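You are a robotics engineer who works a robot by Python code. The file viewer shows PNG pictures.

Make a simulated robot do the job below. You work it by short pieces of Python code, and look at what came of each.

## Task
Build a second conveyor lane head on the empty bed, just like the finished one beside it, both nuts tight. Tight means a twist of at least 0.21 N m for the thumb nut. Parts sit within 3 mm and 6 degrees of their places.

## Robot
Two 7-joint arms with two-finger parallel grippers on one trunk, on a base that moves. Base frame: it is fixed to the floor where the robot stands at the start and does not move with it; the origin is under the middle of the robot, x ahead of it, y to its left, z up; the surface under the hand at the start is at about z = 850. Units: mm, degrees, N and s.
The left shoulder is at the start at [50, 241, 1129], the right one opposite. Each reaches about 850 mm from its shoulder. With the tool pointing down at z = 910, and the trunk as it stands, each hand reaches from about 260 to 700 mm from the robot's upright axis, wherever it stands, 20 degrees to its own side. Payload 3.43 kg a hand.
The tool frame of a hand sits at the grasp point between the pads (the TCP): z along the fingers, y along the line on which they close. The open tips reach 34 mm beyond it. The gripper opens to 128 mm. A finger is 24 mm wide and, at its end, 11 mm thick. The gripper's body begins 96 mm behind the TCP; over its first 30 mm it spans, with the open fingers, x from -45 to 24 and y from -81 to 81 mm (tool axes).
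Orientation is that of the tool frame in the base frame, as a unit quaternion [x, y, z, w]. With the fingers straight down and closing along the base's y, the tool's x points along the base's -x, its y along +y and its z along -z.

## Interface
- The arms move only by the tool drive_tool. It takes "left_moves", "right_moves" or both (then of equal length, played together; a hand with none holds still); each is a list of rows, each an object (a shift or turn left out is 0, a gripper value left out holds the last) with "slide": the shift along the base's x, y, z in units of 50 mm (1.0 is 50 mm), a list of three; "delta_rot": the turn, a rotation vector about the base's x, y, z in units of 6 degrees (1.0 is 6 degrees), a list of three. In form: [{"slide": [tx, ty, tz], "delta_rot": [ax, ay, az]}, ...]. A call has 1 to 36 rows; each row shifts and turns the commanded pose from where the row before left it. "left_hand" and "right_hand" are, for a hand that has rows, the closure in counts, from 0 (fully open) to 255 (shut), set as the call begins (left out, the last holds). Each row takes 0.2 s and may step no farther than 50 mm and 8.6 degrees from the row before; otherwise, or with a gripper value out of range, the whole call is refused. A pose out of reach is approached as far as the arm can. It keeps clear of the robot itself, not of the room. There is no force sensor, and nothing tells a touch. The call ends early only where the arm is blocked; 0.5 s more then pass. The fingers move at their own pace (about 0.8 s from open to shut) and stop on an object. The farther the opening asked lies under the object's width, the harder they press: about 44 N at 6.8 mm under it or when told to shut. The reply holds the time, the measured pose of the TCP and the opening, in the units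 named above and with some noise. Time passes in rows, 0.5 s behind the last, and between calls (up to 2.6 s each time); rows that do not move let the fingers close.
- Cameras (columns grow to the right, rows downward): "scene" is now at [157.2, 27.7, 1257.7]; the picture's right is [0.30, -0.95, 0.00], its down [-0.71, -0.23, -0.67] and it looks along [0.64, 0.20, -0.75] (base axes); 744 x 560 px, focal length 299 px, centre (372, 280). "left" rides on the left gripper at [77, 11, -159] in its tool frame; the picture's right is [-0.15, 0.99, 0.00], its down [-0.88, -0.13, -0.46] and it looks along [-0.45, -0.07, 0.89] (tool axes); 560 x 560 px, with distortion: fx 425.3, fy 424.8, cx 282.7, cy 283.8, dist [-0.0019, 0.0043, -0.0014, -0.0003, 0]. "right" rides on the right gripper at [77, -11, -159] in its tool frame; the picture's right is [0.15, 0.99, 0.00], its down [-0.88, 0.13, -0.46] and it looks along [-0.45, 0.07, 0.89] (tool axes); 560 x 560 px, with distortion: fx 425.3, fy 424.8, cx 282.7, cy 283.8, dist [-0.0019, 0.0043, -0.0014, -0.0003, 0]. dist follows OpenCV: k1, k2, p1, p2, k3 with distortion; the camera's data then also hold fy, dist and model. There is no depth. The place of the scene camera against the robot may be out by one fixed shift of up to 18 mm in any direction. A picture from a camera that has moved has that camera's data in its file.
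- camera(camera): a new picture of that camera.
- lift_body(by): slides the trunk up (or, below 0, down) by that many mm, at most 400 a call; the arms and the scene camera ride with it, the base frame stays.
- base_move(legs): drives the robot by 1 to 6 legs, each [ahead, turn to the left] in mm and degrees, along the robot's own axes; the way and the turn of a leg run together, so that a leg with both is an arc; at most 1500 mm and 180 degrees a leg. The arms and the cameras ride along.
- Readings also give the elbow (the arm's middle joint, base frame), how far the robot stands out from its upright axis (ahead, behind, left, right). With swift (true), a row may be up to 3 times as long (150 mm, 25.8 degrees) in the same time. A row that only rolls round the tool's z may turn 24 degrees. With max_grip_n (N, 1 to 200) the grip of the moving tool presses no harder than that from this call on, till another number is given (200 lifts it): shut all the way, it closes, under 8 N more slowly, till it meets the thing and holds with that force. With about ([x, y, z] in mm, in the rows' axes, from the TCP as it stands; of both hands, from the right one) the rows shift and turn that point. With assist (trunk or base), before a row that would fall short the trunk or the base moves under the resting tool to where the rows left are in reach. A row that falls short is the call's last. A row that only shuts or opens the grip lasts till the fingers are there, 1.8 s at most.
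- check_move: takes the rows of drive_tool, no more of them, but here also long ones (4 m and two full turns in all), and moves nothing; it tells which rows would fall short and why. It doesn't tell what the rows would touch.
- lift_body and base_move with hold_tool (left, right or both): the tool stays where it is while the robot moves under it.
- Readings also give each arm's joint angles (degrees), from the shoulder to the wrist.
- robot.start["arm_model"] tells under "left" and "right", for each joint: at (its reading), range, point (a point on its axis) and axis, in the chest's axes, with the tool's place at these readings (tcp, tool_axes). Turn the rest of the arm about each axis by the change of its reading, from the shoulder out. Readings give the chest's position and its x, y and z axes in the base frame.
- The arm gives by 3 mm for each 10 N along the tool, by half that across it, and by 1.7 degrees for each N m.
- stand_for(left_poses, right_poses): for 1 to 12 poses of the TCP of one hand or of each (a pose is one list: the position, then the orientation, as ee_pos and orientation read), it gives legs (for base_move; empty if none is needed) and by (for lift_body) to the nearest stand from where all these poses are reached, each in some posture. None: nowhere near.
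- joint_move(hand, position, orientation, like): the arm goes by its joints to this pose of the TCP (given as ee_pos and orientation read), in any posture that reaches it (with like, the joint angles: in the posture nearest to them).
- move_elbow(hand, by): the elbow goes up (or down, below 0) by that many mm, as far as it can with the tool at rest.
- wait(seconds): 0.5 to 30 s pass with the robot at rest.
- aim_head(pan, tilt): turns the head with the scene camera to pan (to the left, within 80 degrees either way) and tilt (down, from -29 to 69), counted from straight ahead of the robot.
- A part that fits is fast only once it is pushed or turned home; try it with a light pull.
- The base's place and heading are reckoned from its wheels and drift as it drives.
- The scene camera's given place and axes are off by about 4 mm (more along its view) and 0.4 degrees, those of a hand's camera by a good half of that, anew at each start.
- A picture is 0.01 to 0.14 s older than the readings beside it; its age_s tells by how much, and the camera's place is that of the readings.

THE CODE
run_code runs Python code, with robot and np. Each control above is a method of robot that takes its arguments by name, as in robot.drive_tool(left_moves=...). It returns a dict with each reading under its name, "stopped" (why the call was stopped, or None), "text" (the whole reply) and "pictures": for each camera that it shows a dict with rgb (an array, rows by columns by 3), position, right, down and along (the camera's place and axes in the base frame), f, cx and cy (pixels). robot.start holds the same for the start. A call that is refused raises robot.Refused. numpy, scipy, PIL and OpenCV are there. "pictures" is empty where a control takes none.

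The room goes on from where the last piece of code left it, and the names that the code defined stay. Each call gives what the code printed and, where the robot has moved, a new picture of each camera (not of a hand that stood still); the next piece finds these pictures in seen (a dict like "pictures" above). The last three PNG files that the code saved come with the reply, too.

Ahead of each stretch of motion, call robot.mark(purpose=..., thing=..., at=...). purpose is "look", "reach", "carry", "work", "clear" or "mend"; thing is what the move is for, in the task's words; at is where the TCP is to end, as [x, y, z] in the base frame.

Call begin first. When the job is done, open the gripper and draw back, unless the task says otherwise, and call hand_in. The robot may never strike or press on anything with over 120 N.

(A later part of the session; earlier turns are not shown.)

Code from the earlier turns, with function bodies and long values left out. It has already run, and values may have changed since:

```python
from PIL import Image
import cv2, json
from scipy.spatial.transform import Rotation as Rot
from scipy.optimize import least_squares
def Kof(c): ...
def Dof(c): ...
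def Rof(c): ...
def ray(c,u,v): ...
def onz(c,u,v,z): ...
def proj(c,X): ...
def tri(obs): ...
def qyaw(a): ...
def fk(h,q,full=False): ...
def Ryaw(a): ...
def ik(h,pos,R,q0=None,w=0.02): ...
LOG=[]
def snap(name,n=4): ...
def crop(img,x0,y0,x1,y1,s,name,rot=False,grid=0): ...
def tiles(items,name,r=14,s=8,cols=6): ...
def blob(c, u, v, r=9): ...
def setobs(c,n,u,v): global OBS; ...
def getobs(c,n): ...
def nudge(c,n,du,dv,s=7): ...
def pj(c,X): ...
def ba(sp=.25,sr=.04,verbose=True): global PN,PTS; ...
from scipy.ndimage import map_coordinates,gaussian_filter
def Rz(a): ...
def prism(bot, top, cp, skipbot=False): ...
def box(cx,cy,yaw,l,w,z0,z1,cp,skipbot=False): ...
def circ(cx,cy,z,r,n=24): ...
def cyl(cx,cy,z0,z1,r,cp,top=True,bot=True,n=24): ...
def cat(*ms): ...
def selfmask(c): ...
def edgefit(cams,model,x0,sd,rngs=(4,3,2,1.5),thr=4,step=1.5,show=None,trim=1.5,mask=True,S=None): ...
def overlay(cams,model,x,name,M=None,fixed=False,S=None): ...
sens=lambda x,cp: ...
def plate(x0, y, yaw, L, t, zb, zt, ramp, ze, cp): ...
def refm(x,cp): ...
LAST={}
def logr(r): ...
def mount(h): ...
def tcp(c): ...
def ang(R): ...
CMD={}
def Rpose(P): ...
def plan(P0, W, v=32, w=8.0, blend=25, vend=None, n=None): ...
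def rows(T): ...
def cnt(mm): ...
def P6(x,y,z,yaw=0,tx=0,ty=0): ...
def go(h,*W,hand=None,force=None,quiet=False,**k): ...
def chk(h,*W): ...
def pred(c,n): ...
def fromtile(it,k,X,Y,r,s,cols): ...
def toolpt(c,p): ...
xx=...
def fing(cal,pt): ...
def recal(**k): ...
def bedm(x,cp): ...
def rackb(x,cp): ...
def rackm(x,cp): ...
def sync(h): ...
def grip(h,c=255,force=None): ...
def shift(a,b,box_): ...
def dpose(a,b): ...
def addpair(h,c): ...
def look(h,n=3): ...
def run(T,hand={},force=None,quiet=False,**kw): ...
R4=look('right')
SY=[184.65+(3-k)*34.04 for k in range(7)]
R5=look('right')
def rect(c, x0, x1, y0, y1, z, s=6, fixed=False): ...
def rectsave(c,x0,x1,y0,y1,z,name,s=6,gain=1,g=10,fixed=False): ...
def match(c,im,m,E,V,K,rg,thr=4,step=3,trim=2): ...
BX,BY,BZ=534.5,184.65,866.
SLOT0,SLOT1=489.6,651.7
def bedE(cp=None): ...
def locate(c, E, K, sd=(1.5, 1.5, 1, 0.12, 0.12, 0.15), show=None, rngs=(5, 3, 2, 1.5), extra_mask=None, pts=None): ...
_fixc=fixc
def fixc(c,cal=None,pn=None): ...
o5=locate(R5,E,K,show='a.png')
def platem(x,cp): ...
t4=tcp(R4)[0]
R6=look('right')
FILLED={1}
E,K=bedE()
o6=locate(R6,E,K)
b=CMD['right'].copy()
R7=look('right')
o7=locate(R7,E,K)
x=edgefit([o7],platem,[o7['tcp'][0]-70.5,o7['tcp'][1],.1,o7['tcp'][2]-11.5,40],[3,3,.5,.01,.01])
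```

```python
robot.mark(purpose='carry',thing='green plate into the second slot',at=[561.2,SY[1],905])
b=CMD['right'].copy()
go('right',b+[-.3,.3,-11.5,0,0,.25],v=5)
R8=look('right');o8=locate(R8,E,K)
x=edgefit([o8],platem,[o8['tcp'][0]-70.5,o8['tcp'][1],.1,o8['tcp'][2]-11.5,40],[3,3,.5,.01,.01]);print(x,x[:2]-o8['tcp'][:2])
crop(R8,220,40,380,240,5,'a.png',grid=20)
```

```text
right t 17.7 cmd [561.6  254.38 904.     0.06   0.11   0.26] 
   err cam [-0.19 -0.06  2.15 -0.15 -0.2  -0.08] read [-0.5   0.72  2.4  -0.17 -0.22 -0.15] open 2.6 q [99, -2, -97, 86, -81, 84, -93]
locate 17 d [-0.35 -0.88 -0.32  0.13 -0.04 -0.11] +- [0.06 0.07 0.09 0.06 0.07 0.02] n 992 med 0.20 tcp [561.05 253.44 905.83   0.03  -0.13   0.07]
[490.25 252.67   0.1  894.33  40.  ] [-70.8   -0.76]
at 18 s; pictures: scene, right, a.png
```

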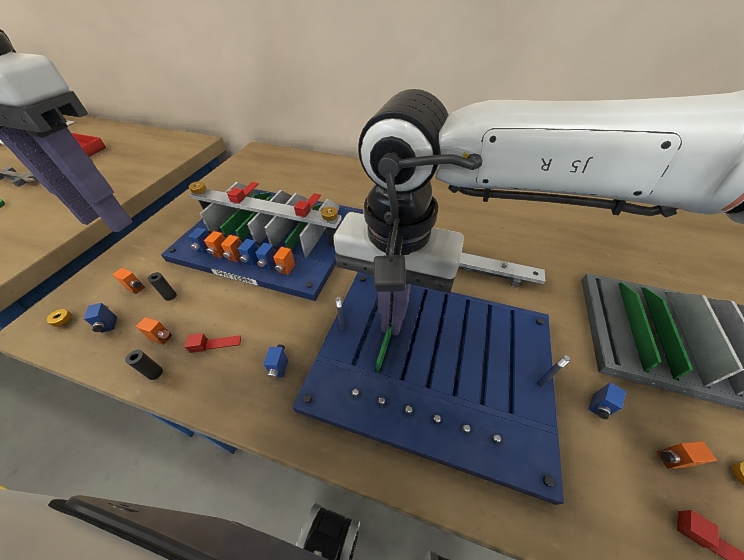

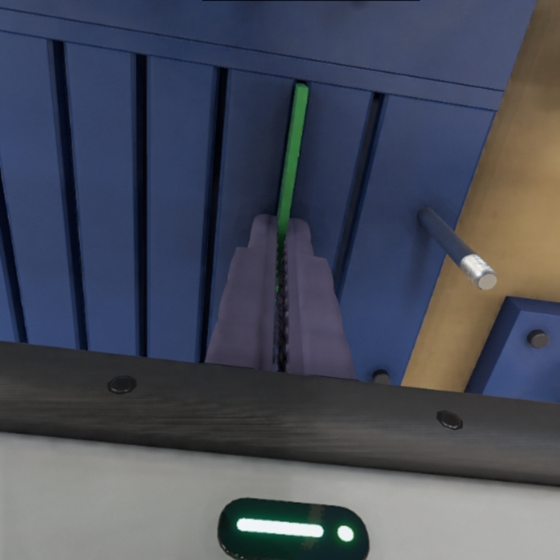

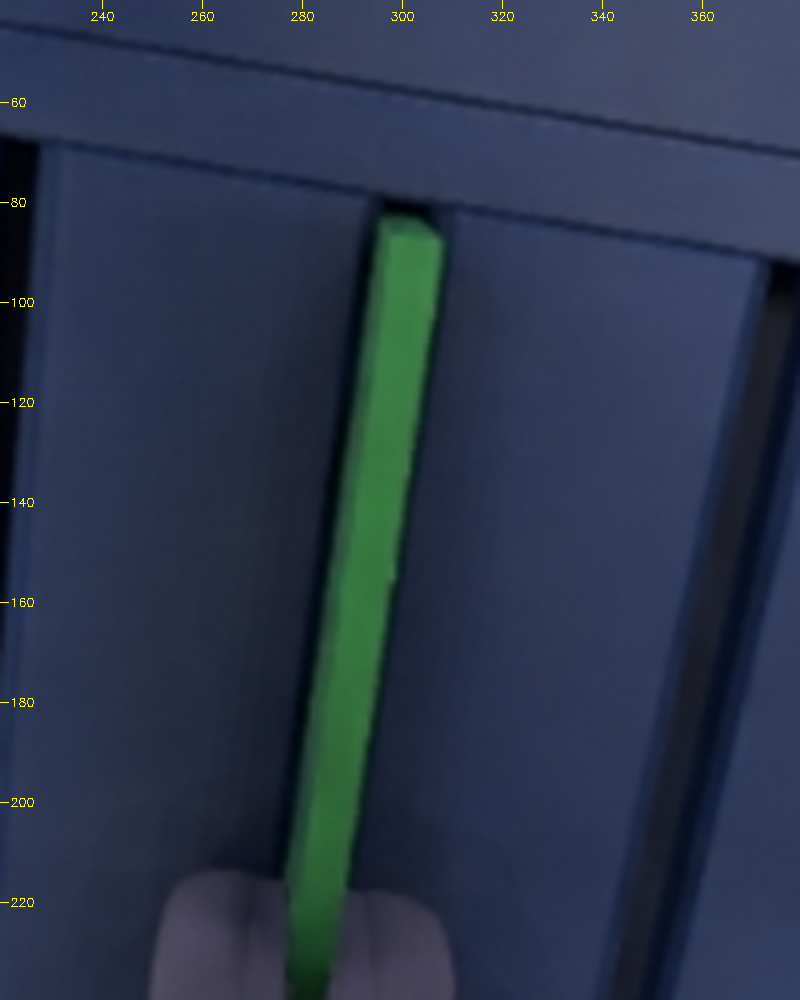

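```python
def hold(T,n): return np.r_[T,np.repeat(T[-1:],n,0)]
RY=[-52.35-34.03*k for k in range(7)]
robot.mark(purpose='clear',thing='green plate in the second slot',at=[561,253,960])
grip('right',cnt(18))
assert LAST['right']['o']>12
robot.mark(purpose='reach',thing='second green plate in the rack',at=[672,RY[1],905])
b=CMD['right'].copy();b[2]=965
go('right',b,P6(620,60,985),P6(672,RY[1],970,.1),P6(672,RY[1],935,.1),v=38,blend=25)
R9=look('right')
def rackE(ks):
    E=[];K=[]
    for k in range(7):
        y=RY[k]
        if k in ks:
            zt=894 if k<3 else 916
            for s in(-1,1):E.append(([602.3,y-.13+s*1.92,zt],[715,y+.1+s*1.92,zt]));K.append(0)
        for x in(600.15,):E.append(([x,y-5,866.2],[x,y-29,866.2]));K.append(1)
    E+=[([592.1,-37,866.2],[592.6,-270,866.2]),([771.8,-36.5,866.2],[772.3,-270,866.2]),([592.1,-36.9,866.2],[771.8,-36.5,866.2])];K+=[0,0,0]
    return np.array(E,float),K
o9=locate(R9,*rackE([1,2,3,4,5,6]),show='a.png')
```

```text
right t 18.5 cmd [561.6  254.38 904.     0.06   0.11   0.26] 
   err cam [-0.25  0.38  0.31 -0.13 -0.2  -0.16] read [-0.7  -1.38  0.   -0.17 -0.22 -0.15] open 17.7 q [99, -2, -97, 86, -81, 83, -93]
right t 21.6 cmd [672.   -86.38 935.     0.     0.     0.1 ] 
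   err cam [-0.65 -1.63  0.68 -0.14 -0.11 -0.03] read [-1.1  -1.12 -0.6  -0.11 -0.11  0.01] open 17.7 q [99, 47, -96, 92, -84, 91, -135]
locate 18 d [ 0.91  1.93 -0.75  0.06  0.13  0.09] +- [0.12 0.07 0.13 0.08 0.08 0.04] n 538 med 0.20 tcp [672.26 -86.07 934.92  -0.08   0.02   0.17]
at 22 s; pictures: scene, right, a.png
```

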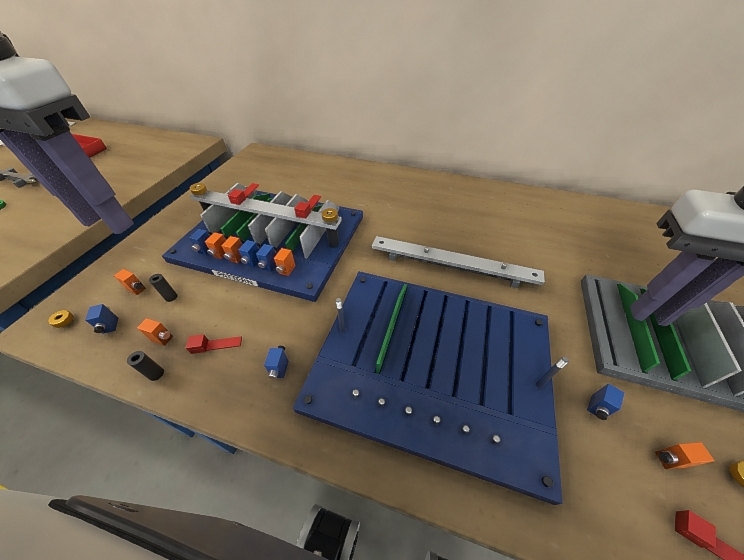

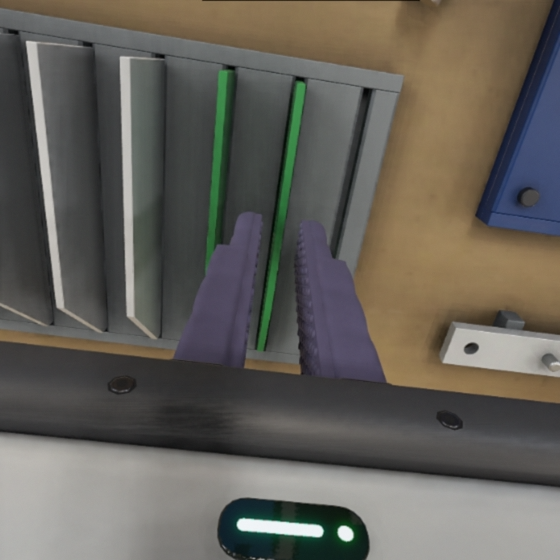

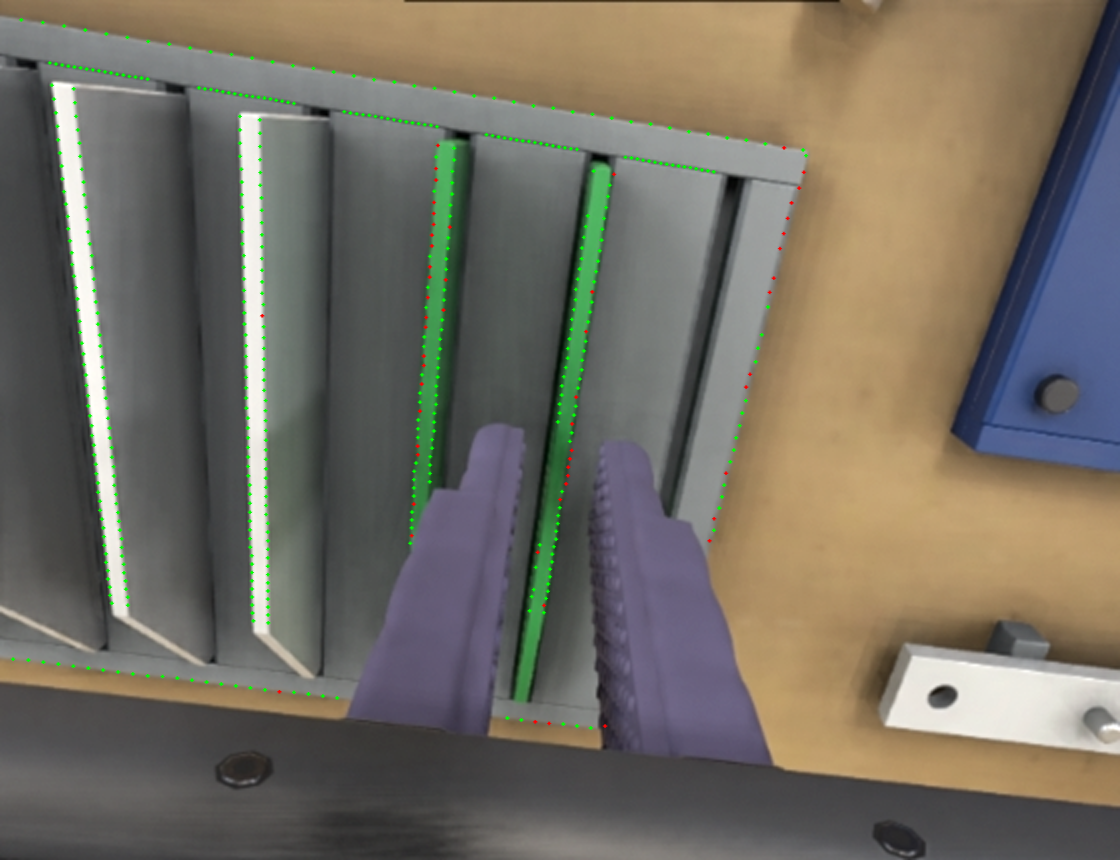

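```python
go('right',P6(672,RY[1],905,.1),v=20,quiet=True)
grip('right',255)
c=look('right');o=locate(c,*rackE([1,2,3,4,5,6]))
def heldplate(o,dz):
    x=edgefit([o],platem,[o['tcp'][0]-70.3,o['tcp'][1],o['tcp'][5],o['tcp'][2]+dz,40],[3,3,.5,.01,.01]);print('plate',x[:4],'rel',x[:2]-o['tcp'][:2]);return x
DZ=894-o['tcp'][2];heldplate(o,DZ)
assert 1.5<LAST['right']['o']<4
robot.mark(purpose='carry',thing='green plate to the third slot',at=[561,SY[2],905])
go('right',P6(672,RY[1],958,.1),P6(650,60,968,.05),P6(562,SY[2]+1,958,0),P6(562,SY[2]+1,920,0),v=36,blend=22)
FILLED={1,2};E,K=bedE()
c=look('right');o=locate(c,E,K);x=heldplate(o,DZ)
r=robot.wait(seconds=.6);logr(r)
c2=look('right');o2=locate(c2,E,K);x=heldplate(o2,DZ)
```

```text
right t 23.2 cmd [672.   -86.38 905.     0.     0.     0.1 ] 
   err cam [-0.56 -1.5   0.02 -0.13 -0.1  -0.07] read [-0.5  -1.12 -0.2  -0.11 -0.11  0.01] open 2.7 q [96, 47, -96, 92, -86, 88, -135]
locate 19 d [1.1  1.73 0.31 0.07 0.09 0.06] +- [0.09 0.06 0.13 0.08 0.1  0.04] n 474 med 0.22 tcp [672.54 -86.15 905.33  -0.06  -0.01   0.09]
plate [601.49 -86.8    0.09 894.  ] rel [-71.05  -0.65]
right t 26.2 cmd [562.   219.69 920.     0.     0.     0.  ] 
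   err cam [-0.66 -0.58  1.51 -0.06 -0.17  0.18] read [-1.7  -0.99  1.1  -0.11 -0.11  0.11] open 2.7 q [100, 5, -96, 93, -80, 85, -93]
locate 20 d [-1.15 -0.11  0.51  0.09  0.1  -0.14] +- [0.07 0.08 0.08 0.05 0.06 0.02] n 1178 med 0.21 tcp [560.18 219.   922.02   0.03  -0.07   0.04]
plate [489.33 218.4    0.09 910.69] rel [-70.86  -0.6 ]
locate 21 d [-0.98  0.15  0.06  0.12  0.08 -0.14] +- [0.07 0.08 0.08 0.05 0.07 0.02] n 1180 med 0.21 tcp [560.55 219.23 921.76   0.05  -0.09   0.05]
plate [489.57 218.65   0.1  910.43] rel [-70.98  -0.58]
at 27 s; pictures: scene, right
```

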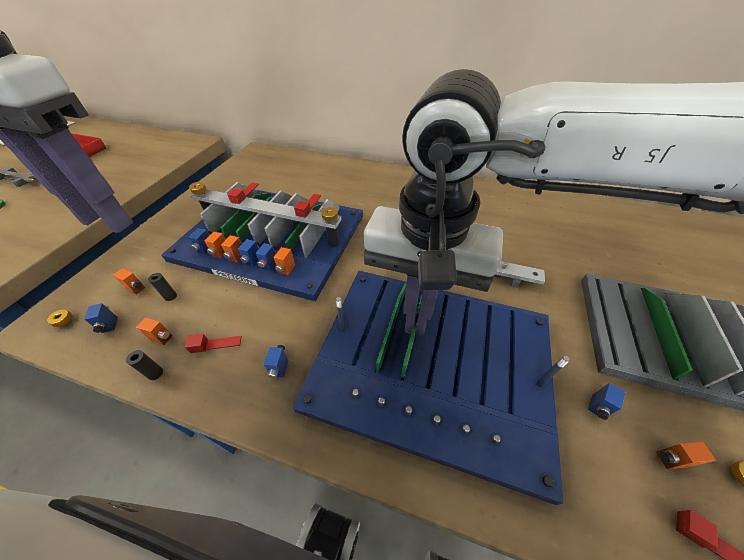

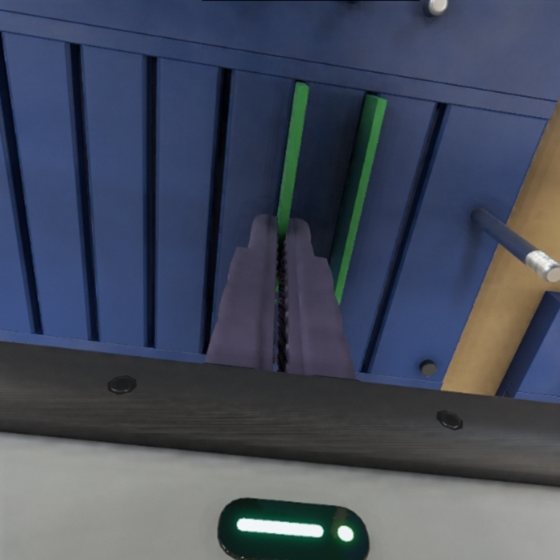

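```python
b=CMD['right'].copy()
go('right',b+[.3,0,-3,0,0,-.05],b+[.3,0,-16.3,0,0,-.05],v=6,blend=1)
c=look('right');o=locate(c,E,K);x=heldplate(o,DZ)
```

```text
right t 28.0 cmd [562.3  219.69 903.7    0.     0.    -0.05] 
   err cam [-1.14 -0.93  0.97 -0.11  0.38  0.15] read [-0.5  -0.39  2.6  -0.    0.34  0.16] open 2.7 q [98, 5, -97, 92, -81, 84, -93]
locate 22 d [ 0.24  0.56  0.42 -0.16 -0.22 -0.02] +- [0.05 0.07 0.08 0.06 0.07 0.02] n 1037 med 0.17 tcp [561.4  219.32 905.09  -0.28   0.16   0.08]
plate [490.6  218.7    0.02 893.77] rel [-70.8   -0.62]
at 28 s; pictures: scene, right
```

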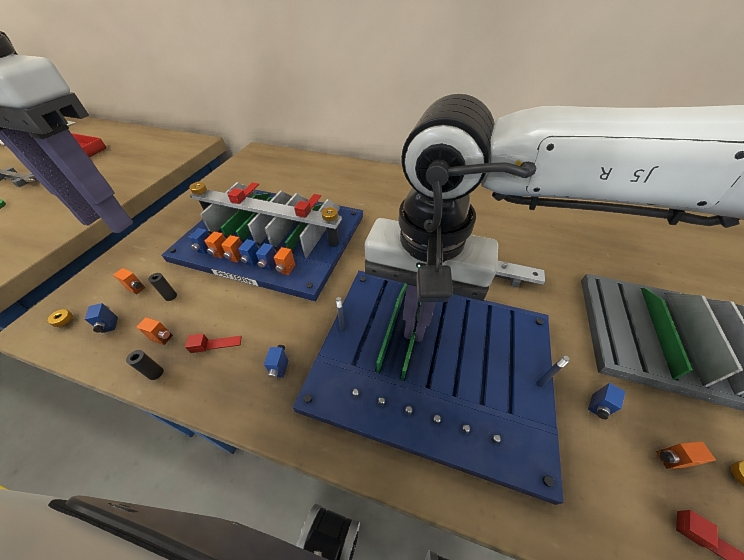

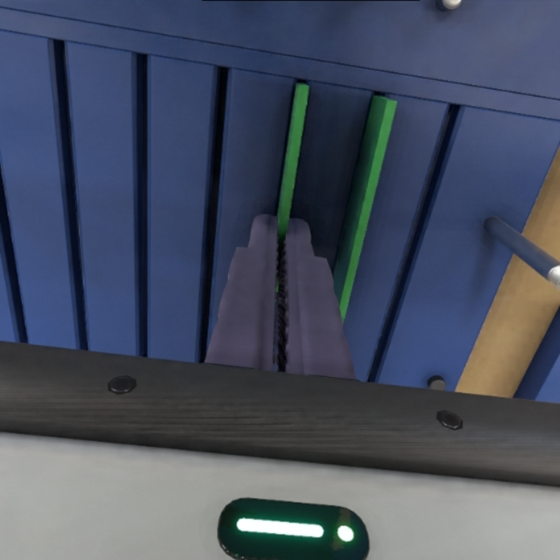

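```python
def fetch_plate(j,k,gx=672):
    global DZ,E,K,ZG
    green=j<3;ZG=905 if green else 928;nm='green' if green else 'grey'
    robot.mark(purpose='clear',thing='plate just set in its slot',at=list(CMD['right'][:2])+[985])
    grip('right',cnt(18));assert LAST['right']['o']>12
    robot.mark(purpose='reach',thing=nm+' plate in the rack',at=[gx,RY[j],ZG])
    b=CMD['right'].copy();b[2]=975
    go('right',b,P6(620,min(60,b[1]-40),992),P6(gx,RY[j],985,.1),P6(gx,RY[j],ZG+35,.1),P6(gx,RY[j],ZG,.1),v=36,blend=22)
    c=look('right');o=locate(c,*rackE(range(j,7)))
    assert abs(o['tcp'][1]-RY[j])<1.5 and abs(o['tcp'][2]-ZG)<2.5
    grip('right',255);assert 1.5<LAST['right']['o']<4
    c=look('right');o=locate(c,*rackE(range(j,7)));DZ=(894 if green else 916)-o['tcp'][2];x=heldplate(o,DZ);ZG=o['tcp'][2]
    tx=490.0+(o['tcp'][0]-x[0])+1.0
    robot.mark(purpose='carry',thing=nm+' plate to slot %d from the left'%(k+1),at=[tx,SY[k],ZG])
    zc=ZG+(58 if green else 62)+(20 if k in(4,6) else 0)
    go('right',P6(gx,RY[j],zc-8,.1),P6(640,min(60,SY[k]-5),zc+4,.05),P6(tx,SY[k]+1,zc-4,0),P6(tx,SY[k]+1,ZG+14.5,0),v=36,blend=22)
    FILLED.add(k);E,K=bedE()
    c=look('right');o=locate(c,E,K,show='a.png');x=heldplate(o,DZ);return o,x
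def seat_plate(o,x,k):
    global oo,xx
    yc=x[1]+80*np.radians(x[2]);d=np.array([489.7-x[0],SY[k]-yc,0,0,0,.02-x[2]]);d[:2]*=.85;print('corr',d)
    assert abs(d[0])<3 and abs(d[1])<3 and abs(d[5])<.6
    b=CMD['right']+d;go('right',b+[0,0,-2.5,0,0,0],np.r_[b[:2],ZG-1.5,b[3:]],v=6,blend=1)
    oo=locate(look('right'),E,K);xx=heldplate(oo,DZ);print('height over the rack height',oo['tcp'][2]-ZG)
o,x=fetch_plate(2,5)
```

```text
right t 28.6 cmd [562.3  219.69 903.7    0.     0.    -0.05] 
   err cam [-0.38  0.29  2.24 -0.35 -0.17 -0.06] read [-0.2  -0.49  2.1  -0.34 -0.34 -0.06] open 17.9 q [98, 5, -97, 92, -82, 84, -93]
right t 31.9 cmd [ 672.   -120.41  905.      0.      0.      0.1 ] 
   err cam [ 0.33 -1.99 -0.2  -0.31 -0.04 -0.1 ] read [-1.2  -0.89  0.3  -0.23  0.   -0.21] open 17.9 q [96, 51, -96, 91, -86, 88, -140]
locate 23 d [-0.47  1.62  0.36  0.17  0.08 -0.02] +- [0.08 0.04 0.11 0.06 0.09 0.03] n 516 med 0.20 tcp [ 671.86 -120.78  905.16   -0.14    0.05   -0.03]
right t 32.7 cmd [ 672.   -120.41  905.      0.      0.      0.1 ] 
   err cam [-1.82  0.29  1.42 -0.17 -0.   -0.16] read [-2.8  -1.89  0.4  -0.23  0.   -0.1 ] open 2.8 q [96, 51, -96, 91, -86, 88, -140]
locate 24 d [ 1.3   0.01 -0.19  0.2   0.08  0.03] +- [0.08 0.04 0.1  0.06 0.09 0.03] n 495 med 0.19 tcp [ 671.48 -120.11  906.23    0.03    0.08   -0.03]
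plate [ 601.38 -120.58    0.12  894.  ] rel [-70.1   -0.47]
right t 35.5 cmd [561.1  117.57 920.73   0.     0.     0.  ] 
   err cam [ 0.5  -0.75  0.11 -0.24 -0.01  0.04] read [-0.8  -0.77 -1.13 -0.23  0.   -0.11] open 2.8 q [100, 24, -95, 108, -82, 86, -96]
locate 25 d [-1.44 -0.76  0.28 -0.16 -0.07 -0.15] +- [0.09 0.09 0.12 0.06 0.08 0.02] n 778 med 0.19 tcp [560.16 116.06 921.12  -0.41  -0.08  -0.11]
plate [490.18 115.66  -0.02 908.89] rel [-69.98  -0.39]
at 36 s; pictures: scene, right, a.png
```

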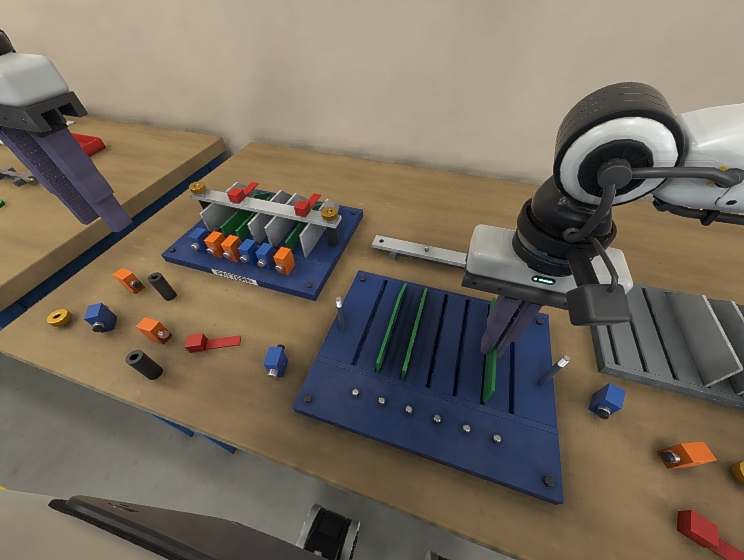

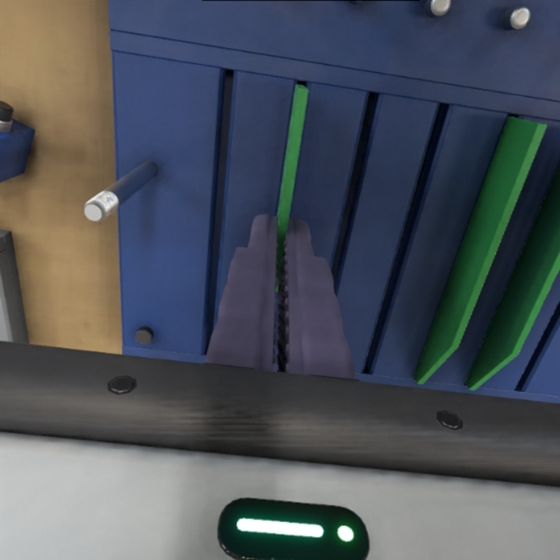

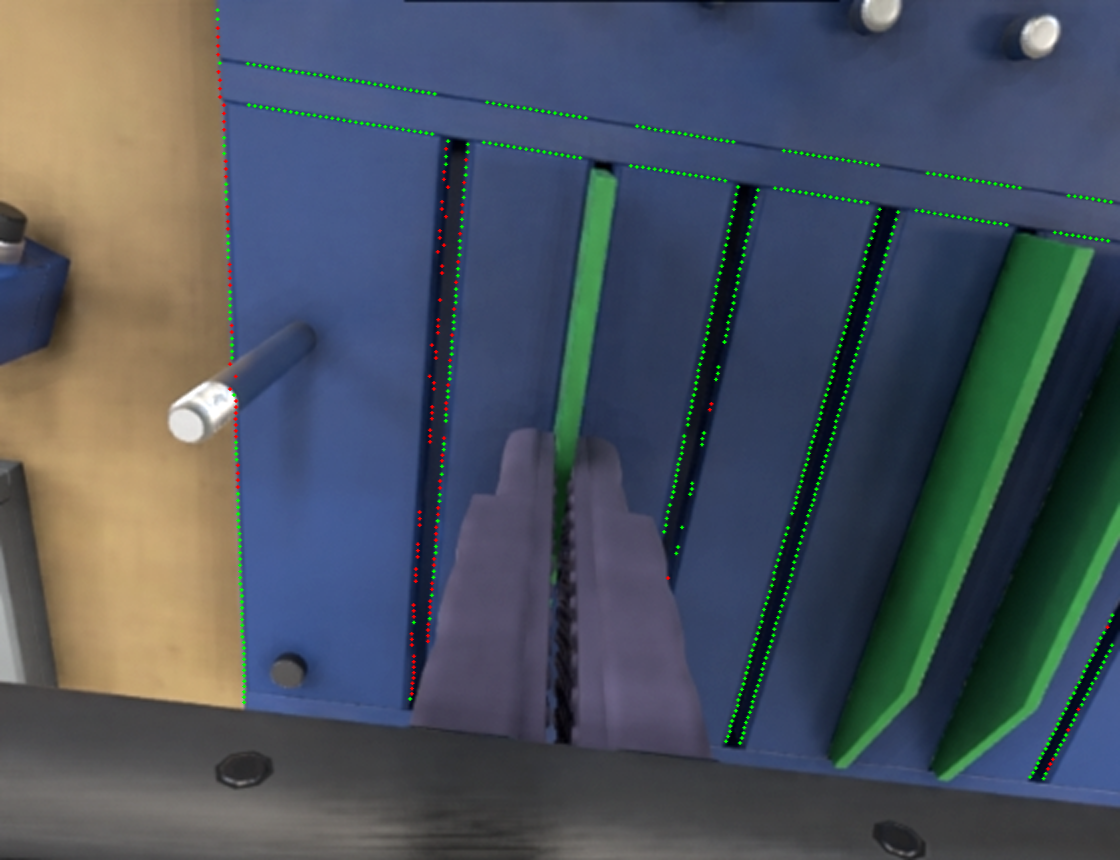

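```python
def seat_plate(o,x,k):
    global oo,xx
    yc=x[1]+80*np.radians(x[2]);ex=o['tcp'][0]-CMD['right'][0]
    d=np.array([490.15-x[0]-.7*(-.8-ex),(SY[k]-yc)*.8,0,0,0,.02-x[2]]);print('corr',d)
    assert abs(d[0])<3 and abs(d[1])<3 and abs(d[5])<.6
    b=CMD['right']+d;go('right',b+[0,0,-2.5,0,0,0],np.r_[b[:2],ZG-1.8,b[3:]],v=6,blend=1)
    oo=locate(look('right'),E,K);xx=heldplate(oo,DZ);print('height over the rack height',oo['tcp'][2]-ZG)
seat_plate(o,x,5)
```

```text
corr [-0.13  0.74  0.    0.    0.    0.04]
right t 36.6 cmd [560.97 118.31 904.43   0.     0.     0.04] 
   err cam [ 0.09 -1.17  1.83 -0.28 -0.1  -0.06] read [-2.07 -0.71  1.87 -0.23  0.   -0.15] open 2.8 q [98, 24, -96, 108, -84, 85, -96]
locate 26 d [-1.72 -0.15 -0.46 -0.1  -0.01 -0.08] +- [0.07 0.07 0.12 0.07 0.09 0.02] n 791 med 0.19 tcp [559.33 116.99 905.8   -0.39  -0.11  -0.11]
plate [488.64 116.58  -0.15 893.57] rel [-70.69  -0.41]
height over the rack height -0.42973352101728324
at 37 s; pictures: scene, right
```

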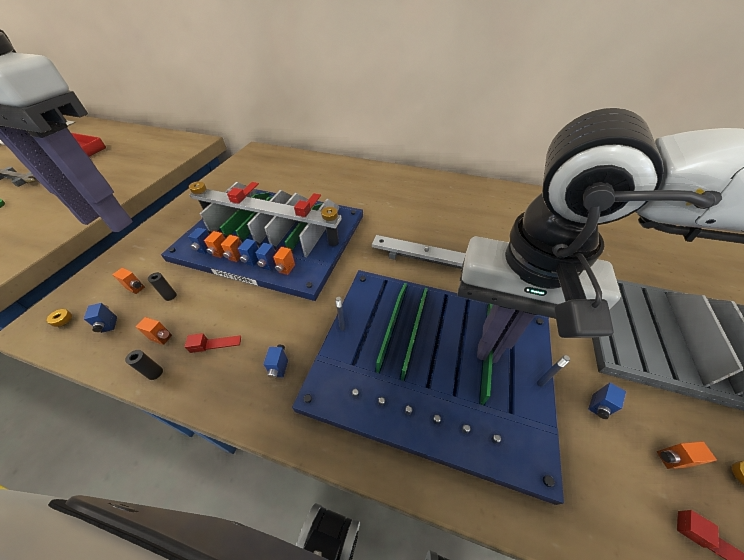

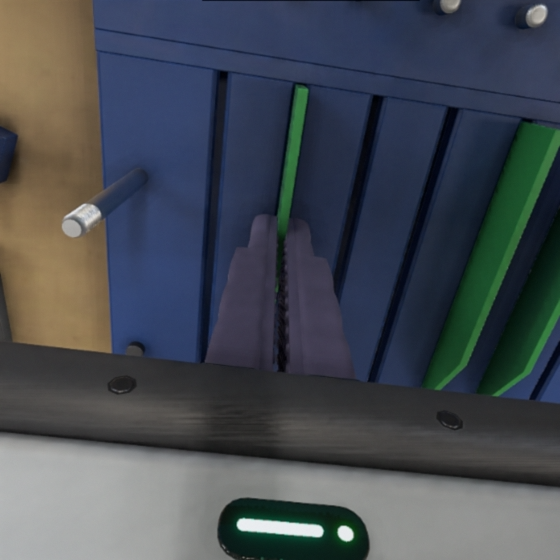

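```python
o,x=fetch_plate(3,0)
overlay([o],platem,x,'b.png')
```

```text
right t 37.3 cmd [560.97 118.31 904.43   0.     0.     0.04] 
   err cam [-0.75 -1.3  -0.32 -0.19 -0.05 -0.02] read [-0.67 -0.51 -0.43 -0.23  0.   -0.15] open 17.7 q [98, 24, -96, 108, -84, 85, -96]
right t 40.4 cmd [ 672.   -154.44  928.      0.      0.      0.1 ] 
   err cam [-0.14 -1.13  1.44 -0.29 -0.07 -0.15] read [-0.5  -1.76  1.9  -0.23 -0.11 -0.21] open 17.7 q [100, 54, -97, 89, -85, 91, -145]
locate 27 d [ 0.92  0.5  -0.89  0.12  0.15 -0.  ] +- [0.09 0.04 0.1  0.05 0.08 0.03] n 603 med 0.21 tcp [ 672.78 -155.08  928.55   -0.17    0.08   -0.05]
right t 40.9 cmd [ 672.   -154.44  928.      0.      0.      0.1 ] 
   err cam [-0.14 -0.6   1.49 -0.2  -0.09 -0.12] read [ 0.7  -1.36  1.5  -0.11 -0.11 -0.21] open 2.9 q [100, 54, -97, 89, -85, 91, -145]
locate 28 d [ 1.03  0.87 -0.12  0.09  0.17  0.02] +- [0.09 0.05 0.1  0.05 0.08 0.03] n 583 med 0.20 tcp [ 672.89 -154.17  929.37   -0.1     0.08   -0.01]
plate [ 602.28 -154.59    0.03  916.  ] rel [-70.61  -0.42]
right t 44.7 cmd [561.61 287.77 943.87   0.     0.     0.  ] 
   err cam [-1.67 -1.32  2.7  -0.28 -0.01 -0.04] read [-1.41 -0.37  0.73 -0.23 -0.11 -0.11] open 3.1 q [101, -8, -93, 78, -78, 88, -95]
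locate 29 d [ 0.37  0.17 -1.54  0.01 -0.05 -0.05] +- [0.11 0.17 0.16 0.09 0.06 0.03] n 700 med 0.18 tcp [560.31 286.61 945.02  -0.27  -0.06  -0.09]
plate [489.68 286.14   0.08 931.66] rel [-70.64  -0.47]
at 45 s; pictures: scene, right, a.png, b.png
```

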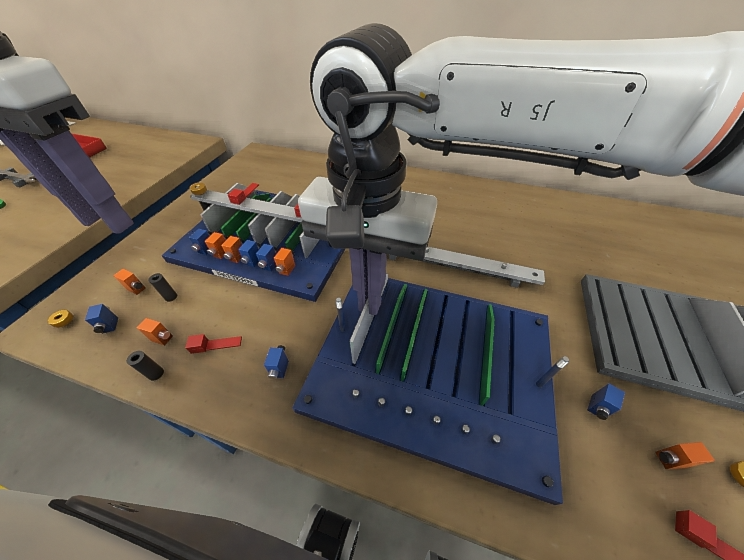

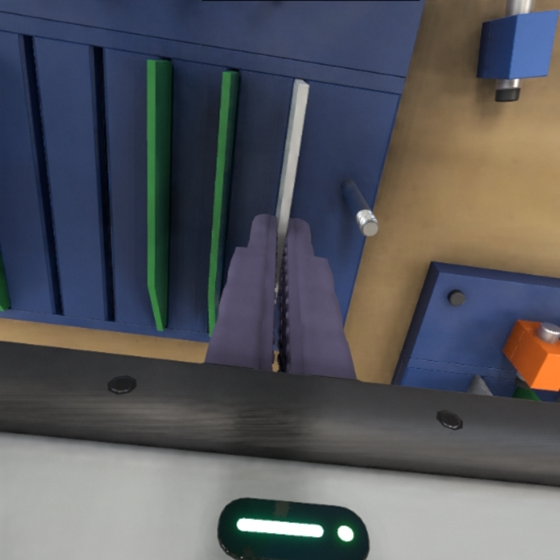

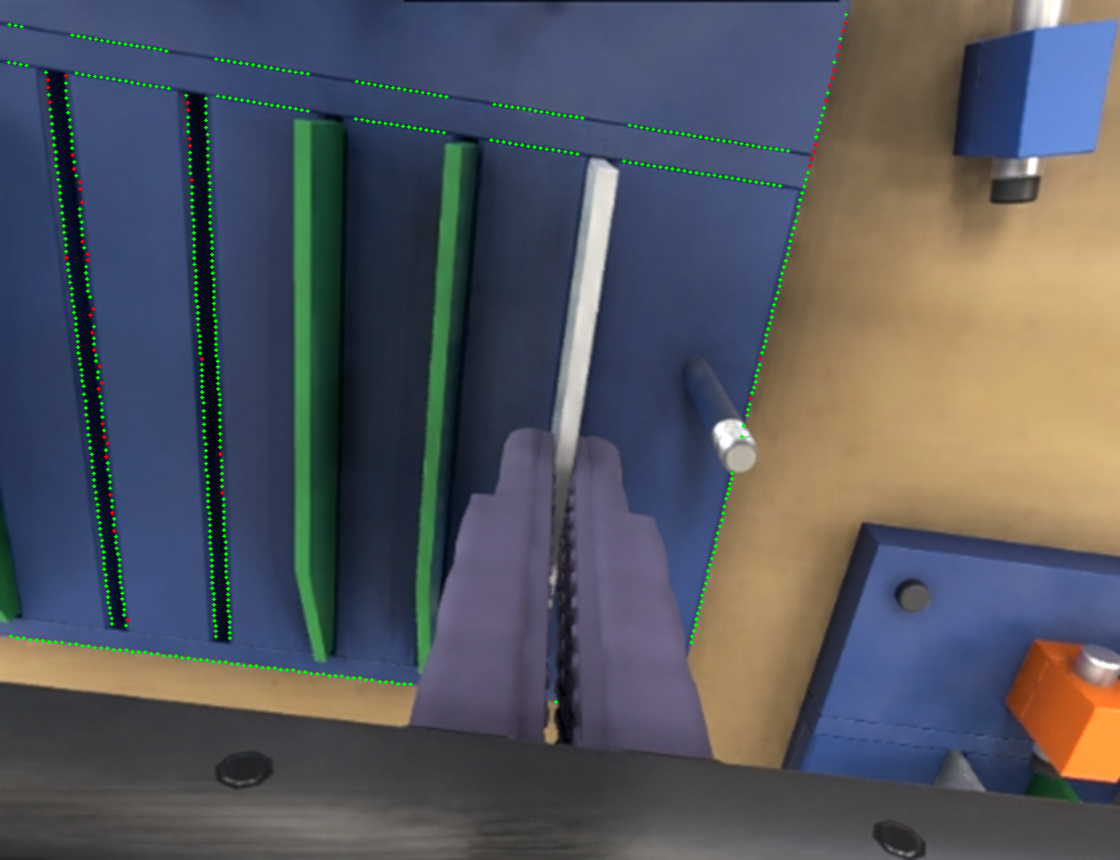

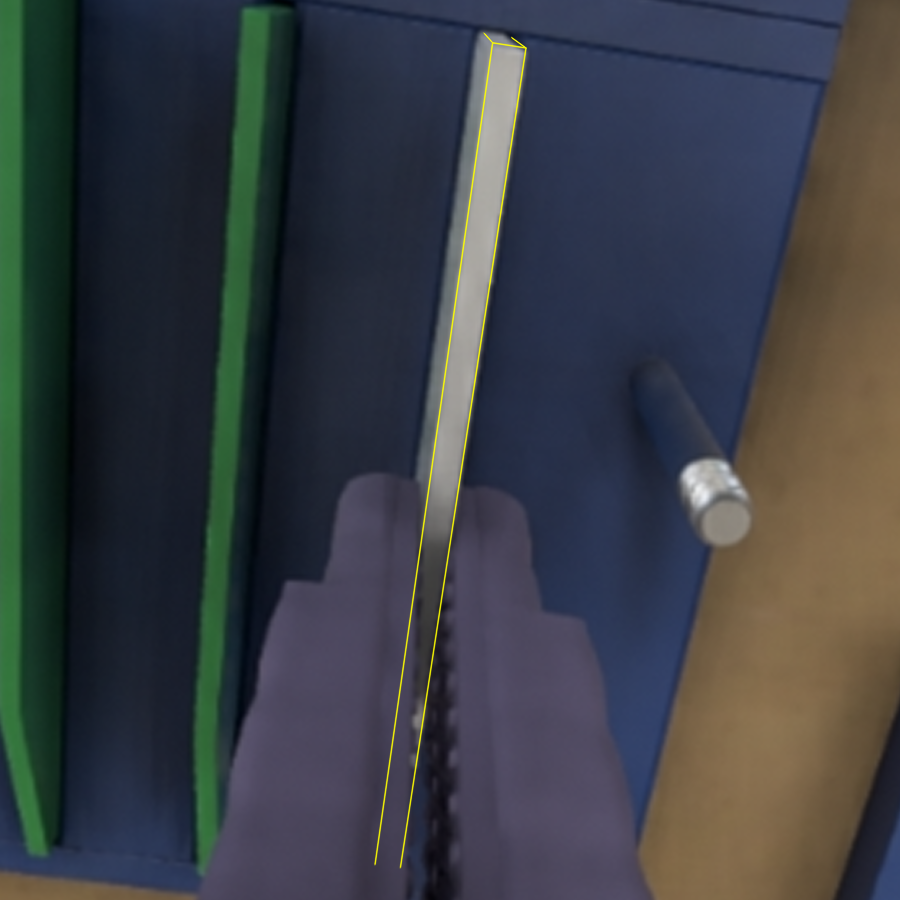

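```python
seat_plate(o,x-[.55,0,0,0,0],0)
```

```text
corr [ 0.68  0.41  0.    0.    0.   -0.06]
right t 45.8 cmd [562.28 288.18 927.57   0.     0.    -0.06] 
   err cam [-0.21 -1.    0.58 -0.16 -0.11 -0.06] read [ 0.62 -1.18  1.13 -0.11 -0.11 -0.05] open 3.1 q [100, -8, -94, 78, -79, 86, -94]
locate 30 d [-0.6   0.16  1.05  0.01 -0.01  0.  ] +- [0.08 0.14 0.15 0.09 0.06 0.03] n 715 med 0.18 tcp [561.48 287.33 929.2   -0.14  -0.12  -0.12]
plate [490.89 286.99  -0.02 915.84] rel [-70.59  -0.34]
height over the rack height -0.1637043433352119
at 46 s; pictures: scene, right
```

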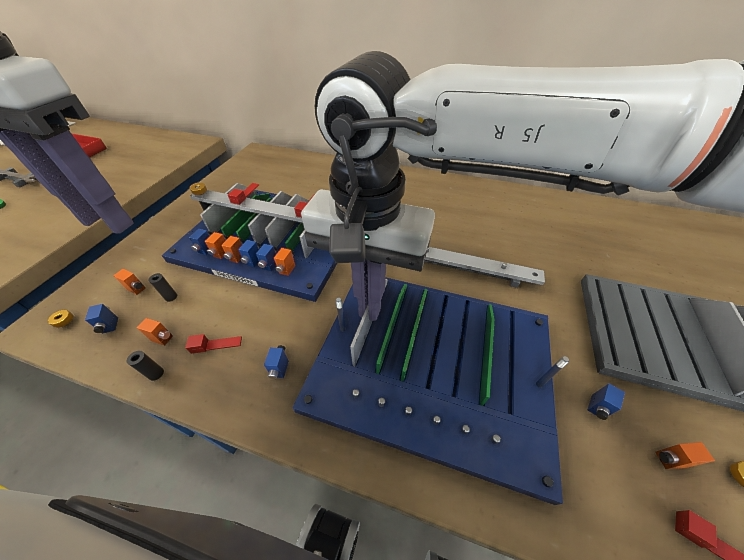

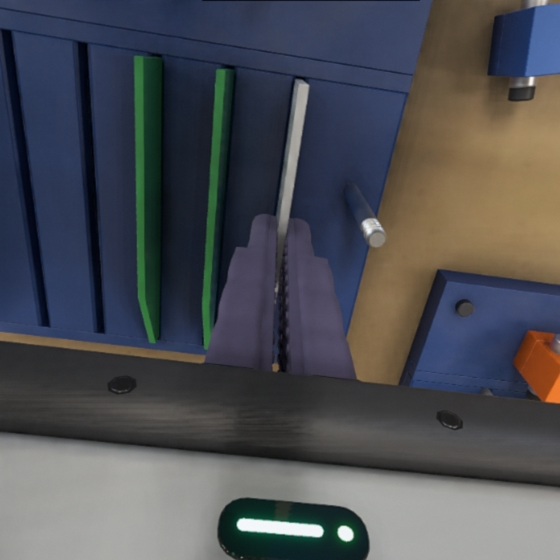

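```python
o,x=fetch_plate(4,3)
seat_plate(o,x-[.55,0,0,0,0],3)
```

```text
right t 46.6 cmd [562.28 288.18 927.57   0.     0.    -0.06] 
   err cam [ 0.02 -1.11  0.5  -0.18 -0.11 -0.08] read [ 0.72 -1.28  1.13 -0.11 -0.11 -0.17] open 18.0 q [100, -8, -94, 78, -79, 86, -94]
right t 50.7 cmd [ 672.   -188.47  928.      0.      0.      0.1 ] 
   err cam [-0.74 -1.3   1.07 -0.28 -0.06 -0.11] read [-0.1  -1.83  0.8  -0.23 -0.11 -0.21] open 18.0 q [98, 57, -95, 88, -86, 92, -150]
locate 31 d [ 0.75  0.58 -0.21  0.17  0.08 -0.04] +- [0.11 0.05 0.14 0.06 0.09 0.03] n 475 med 0.20 tcp [ 672.01 -189.19  928.86   -0.11    0.02   -0.06]
right t 51.4 cmd [ 672.   -188.47  928.      0.      0.      0.1 ] 
   err cam [-0.06 -0.19  0.2  -0.08 -0.13 -0.12] read [-0.2  -0.93  0.4   0.   -0.11 -0.1 ] open 3.2 q [98, 57, -95, 88, -86, 92, -150]
locate 32 d [ 0.08  0.36  0.8  -0.02  0.16 -0.05] +- [0.11 0.06 0.15 0.06 0.09 0.03] n 454 med 0.21 tcp [ 672.02 -188.3   929.01   -0.1     0.03   -0.07]
plate [ 601.3  -188.65   -0.06  916.  ] rel [-70.72  -0.35]
right t 54.8 cmd [561.72 185.65 943.51   0.     0.     0.  ] 
   err cam [-0.36 -1.01  0.22 -0.21 -0.17 -0.06] read [-0.22 -0.15  0.09 -0.11 -0.11  0.  ] open 3.2 q [101, 11, -93, 98, -79, 88, -94]
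locate 33 d [-1.11 -0.44  1.15  0.07  0.09 -0.07] +- [0.11 0.12 0.12 0.05 0.08 0.02] n 737 med 0.19 tcp [560.26 184.2  944.88  -0.15  -0.07  -0.13]
plate [489.77 183.87   0.05 931.87] rel [-70.48  -0.33]
corr [ 0.46  0.57  0.    0.    0.   -0.03]
right t 55.8 cmd [562.18 186.22 927.21   0.     0.    -0.03] 
   err cam [-2.   -0.69  1.12  0.09 -0.01 -0.07] read [-0.88 -0.62  2.29  0.11 -0.11  0.03] open 3.2 q [100, 11, -94, 98, -81, 86, -94]
locate 34 d [ 0.64 -0.84  1.05  0.15  0.04 -0.01] +- [0.09 0.1  0.11 0.05 0.07 0.02] n 719 med 0.18 tcp [560.82 184.7  929.37   0.24   0.02  -0.11]
plate [490.3  184.52  -0.09 916.37] rel [-70.52  -0.18]
height over the rack height 0.36708798633696915
at 56 s; pictures: scene, right, a.png
```

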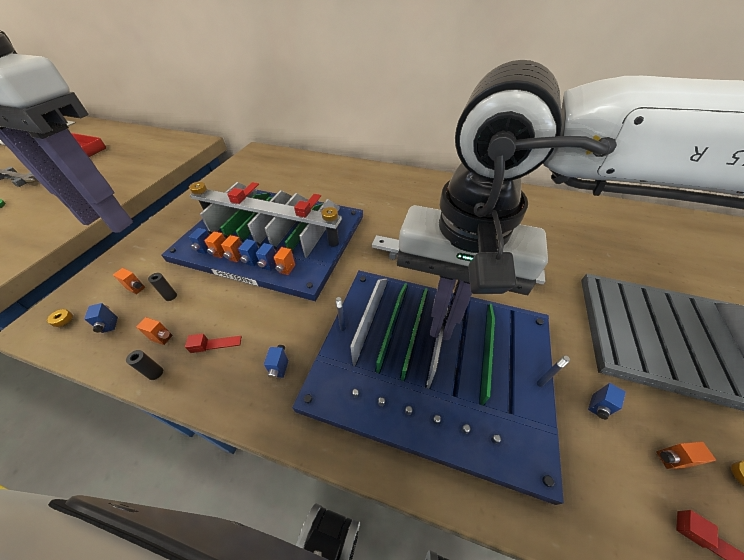

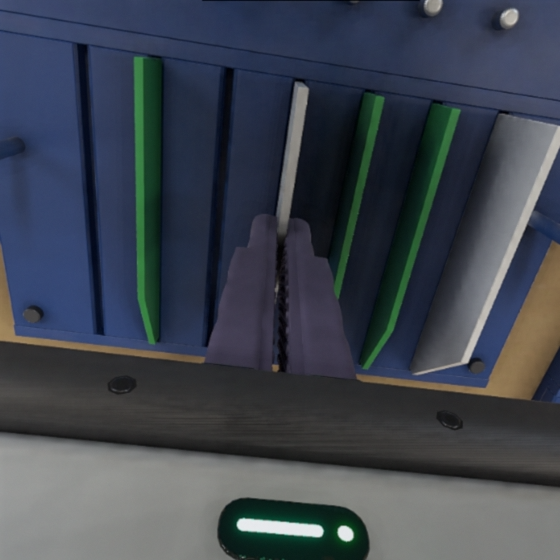

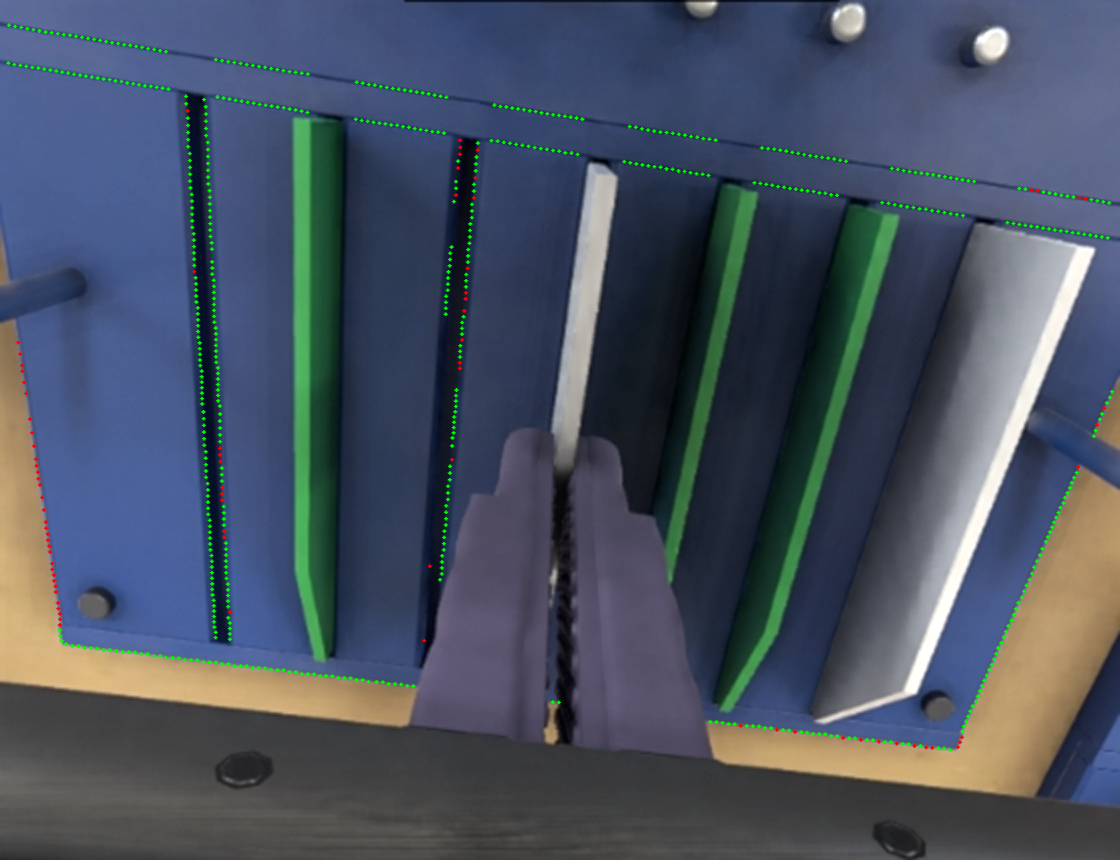

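```python
o,x=fetch_plate(5,4)
seat_plate(o,x-[.4,0,0,0,0],4)
```

```text
right t 56.8 cmd [562.18 186.22 927.21   0.     0.    -0.03] 
   err cam [-1.28 -2.05  0.99  0.11 -0.06  0.02] read [-0.78 -3.02  1.19  0.11 -0.11  0.03] open 18.0 q [100, 12, -94, 98, -81, 86, -94]
right t 60.4 cmd [ 672.  -222.5  928.     0.     0.     0.1] 
   err cam [-2.78 -3.46  1.   -0.23  0.02 -0.01] read [-1.1  -4.8   0.4  -0.46  0.   -0.1 ] open 18.0 q [98, 60, -95, 85, -86, 92, -156]
locate 35 d [ 1.53  0.26 -0.38  0.07 -0.04 -0.1 ] +- [0.14 0.05 0.32 0.09 0.11 0.04] n 291 med 0.18 tcp [ 670.75 -225.7   928.62   -0.16   -0.02   -0.01]
Traceback (most recent call last):
  File "code41", line 2, in <module>
    o,x=fetch_plate(5,4)
        ~~~~~~~~~~~^^^^^
  File "code36", line 11, in fetch_plate
    assert abs(o['tcp'][1]-RY[j])<1.5 and abs(o['tcp'][2]-ZG)<2.5
           ^^^^^^^^^^^^^^^^^^^^^^^^^^^^^^^^^^^^^^^^^^^^^^^^^^^^^^
AssertionError
at 60 s; pictures: scene, right
```

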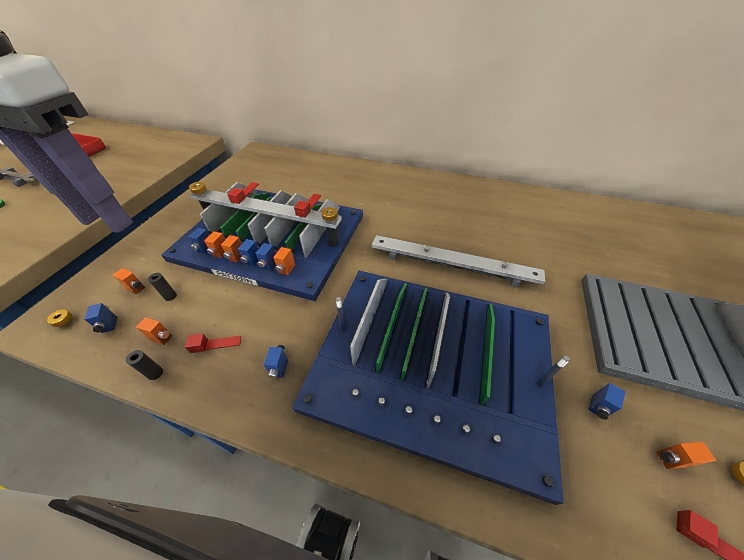

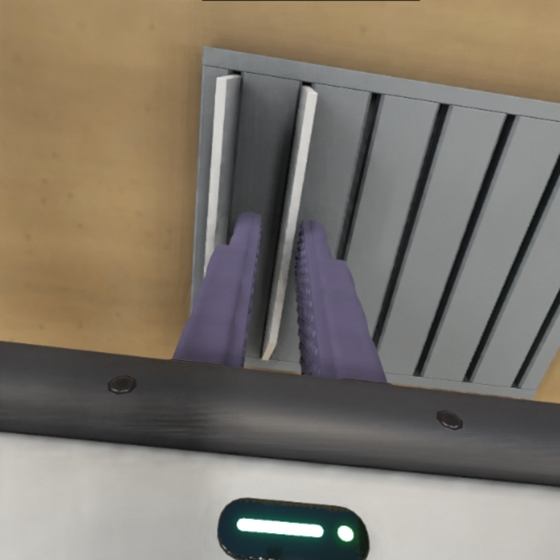

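```python
o=locate(LOG[-1],*rackE(range(5,7)));CMD['right'][:3]=o['tcp'][:3]
def take_plate(j,k,gx=672):
    global DZ,E,K,ZG
    grip('right',255);assert 1.5<LAST['right']['o']<4
    c=look('right');o=locate(c,*rackE(range(j,7)));DZ=916-o['tcp'][2];x=heldplate(o,DZ);ZG=o['tcp'][2]
    CMD['right'][:3]=o['tcp'][:3]-[.3,.3,.5]
    tx=490.5+(o['tcp'][0]-x[0])+1.0
    robot.mark(purpose='carry',thing='grey plate to slot %d from the left'%(k+1),at=[tx,SY[k],ZG])
    zc=ZG+62+(20 if k==6 else 4)
    go('right',P6(gx,RY[j],zc-8,.1),P6(640,min(60,SY[k]-5),zc+4,.05),P6(tx,SY[k]+1,zc-4,0),P6(tx,SY[k]+1,ZG+14.5,0),v=36,blend=22)
    FILLED.add(k);E,K=bedE()
    c=look('right');o=locate(c,E,K,show='a.png');x=heldplate(o,DZ);return o,x
go('right',P6(671.5,RY[5]+.3,928.6,.1),v=6)
o,x=take_plate(5,4)
```

```text
locate 35 d [ 1.53  0.26 -0.38  0.07 -0.04 -0.1 ] +- [0.14 0.05 0.32 0.09 0.11 0.04] n 291 med 0.18 tcp [ 670.75 -225.7   928.62   -0.16   -0.02   -0.01]
right t 60.9 cmd [ 671.5 -222.2  928.6    0.     0.     0.1] 
   err cam [ 1.02 -0.72 -0.19 -0.29 -0.15 -0.14] read [ 0.9  -1.2  -0.5  -0.46 -0.11 -0.1 ] open 18.0 q [98, 60, -95, 85, -86, 92, -155]
right t 61.7 cmd [ 671.5 -222.2  928.6    0.     0.     0.1] 
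   err cam [ 0.92 -0.83 -0.2  -0.28 -0.15 -0.17] read [ 0.8  -1.3  -0.6  -0.34 -0.11 -0.1 ] open 3.0 q [98, 60, -95, 85, -86, 92, -155]
locate 36 d [ 0.1   0.91 -0.83  0.1  -0.05  0.02] +- [0.12 0.06 0.27 0.09 0.11 0.04] n 301 med 0.21 tcp [ 672.51 -222.12  927.56   -0.18   -0.2    -0.05]
plate [ 601.29 -222.53    0.09  916.  ] rel [-71.22  -0.41]
right t 65.2 cmd [562.72 151.61 942.06   0.     0.     0.  ] 
   err cam [-0.83  0.83  1.39 -0.15 -0.03 -0.1 ] read [-0.82  1.59  1.04 -0.34 -0.11  0.  ] open 3.0 q [102, 17, -94, 102, -79, 88, -95]
locate 37 d [ 0.55  0.4   0.3  -0.09  0.05  0.01] +- [0.13 0.14 0.17 0.06 0.09 0.02] n 634 med 0.19 tcp [562.44 152.84 943.75  -0.24   0.02  -0.1 ]
plate [492.33 152.52   0.03 932.19] rel [-70.11  -0.32]
at 65 s; pictures: scene, right, a.png
```

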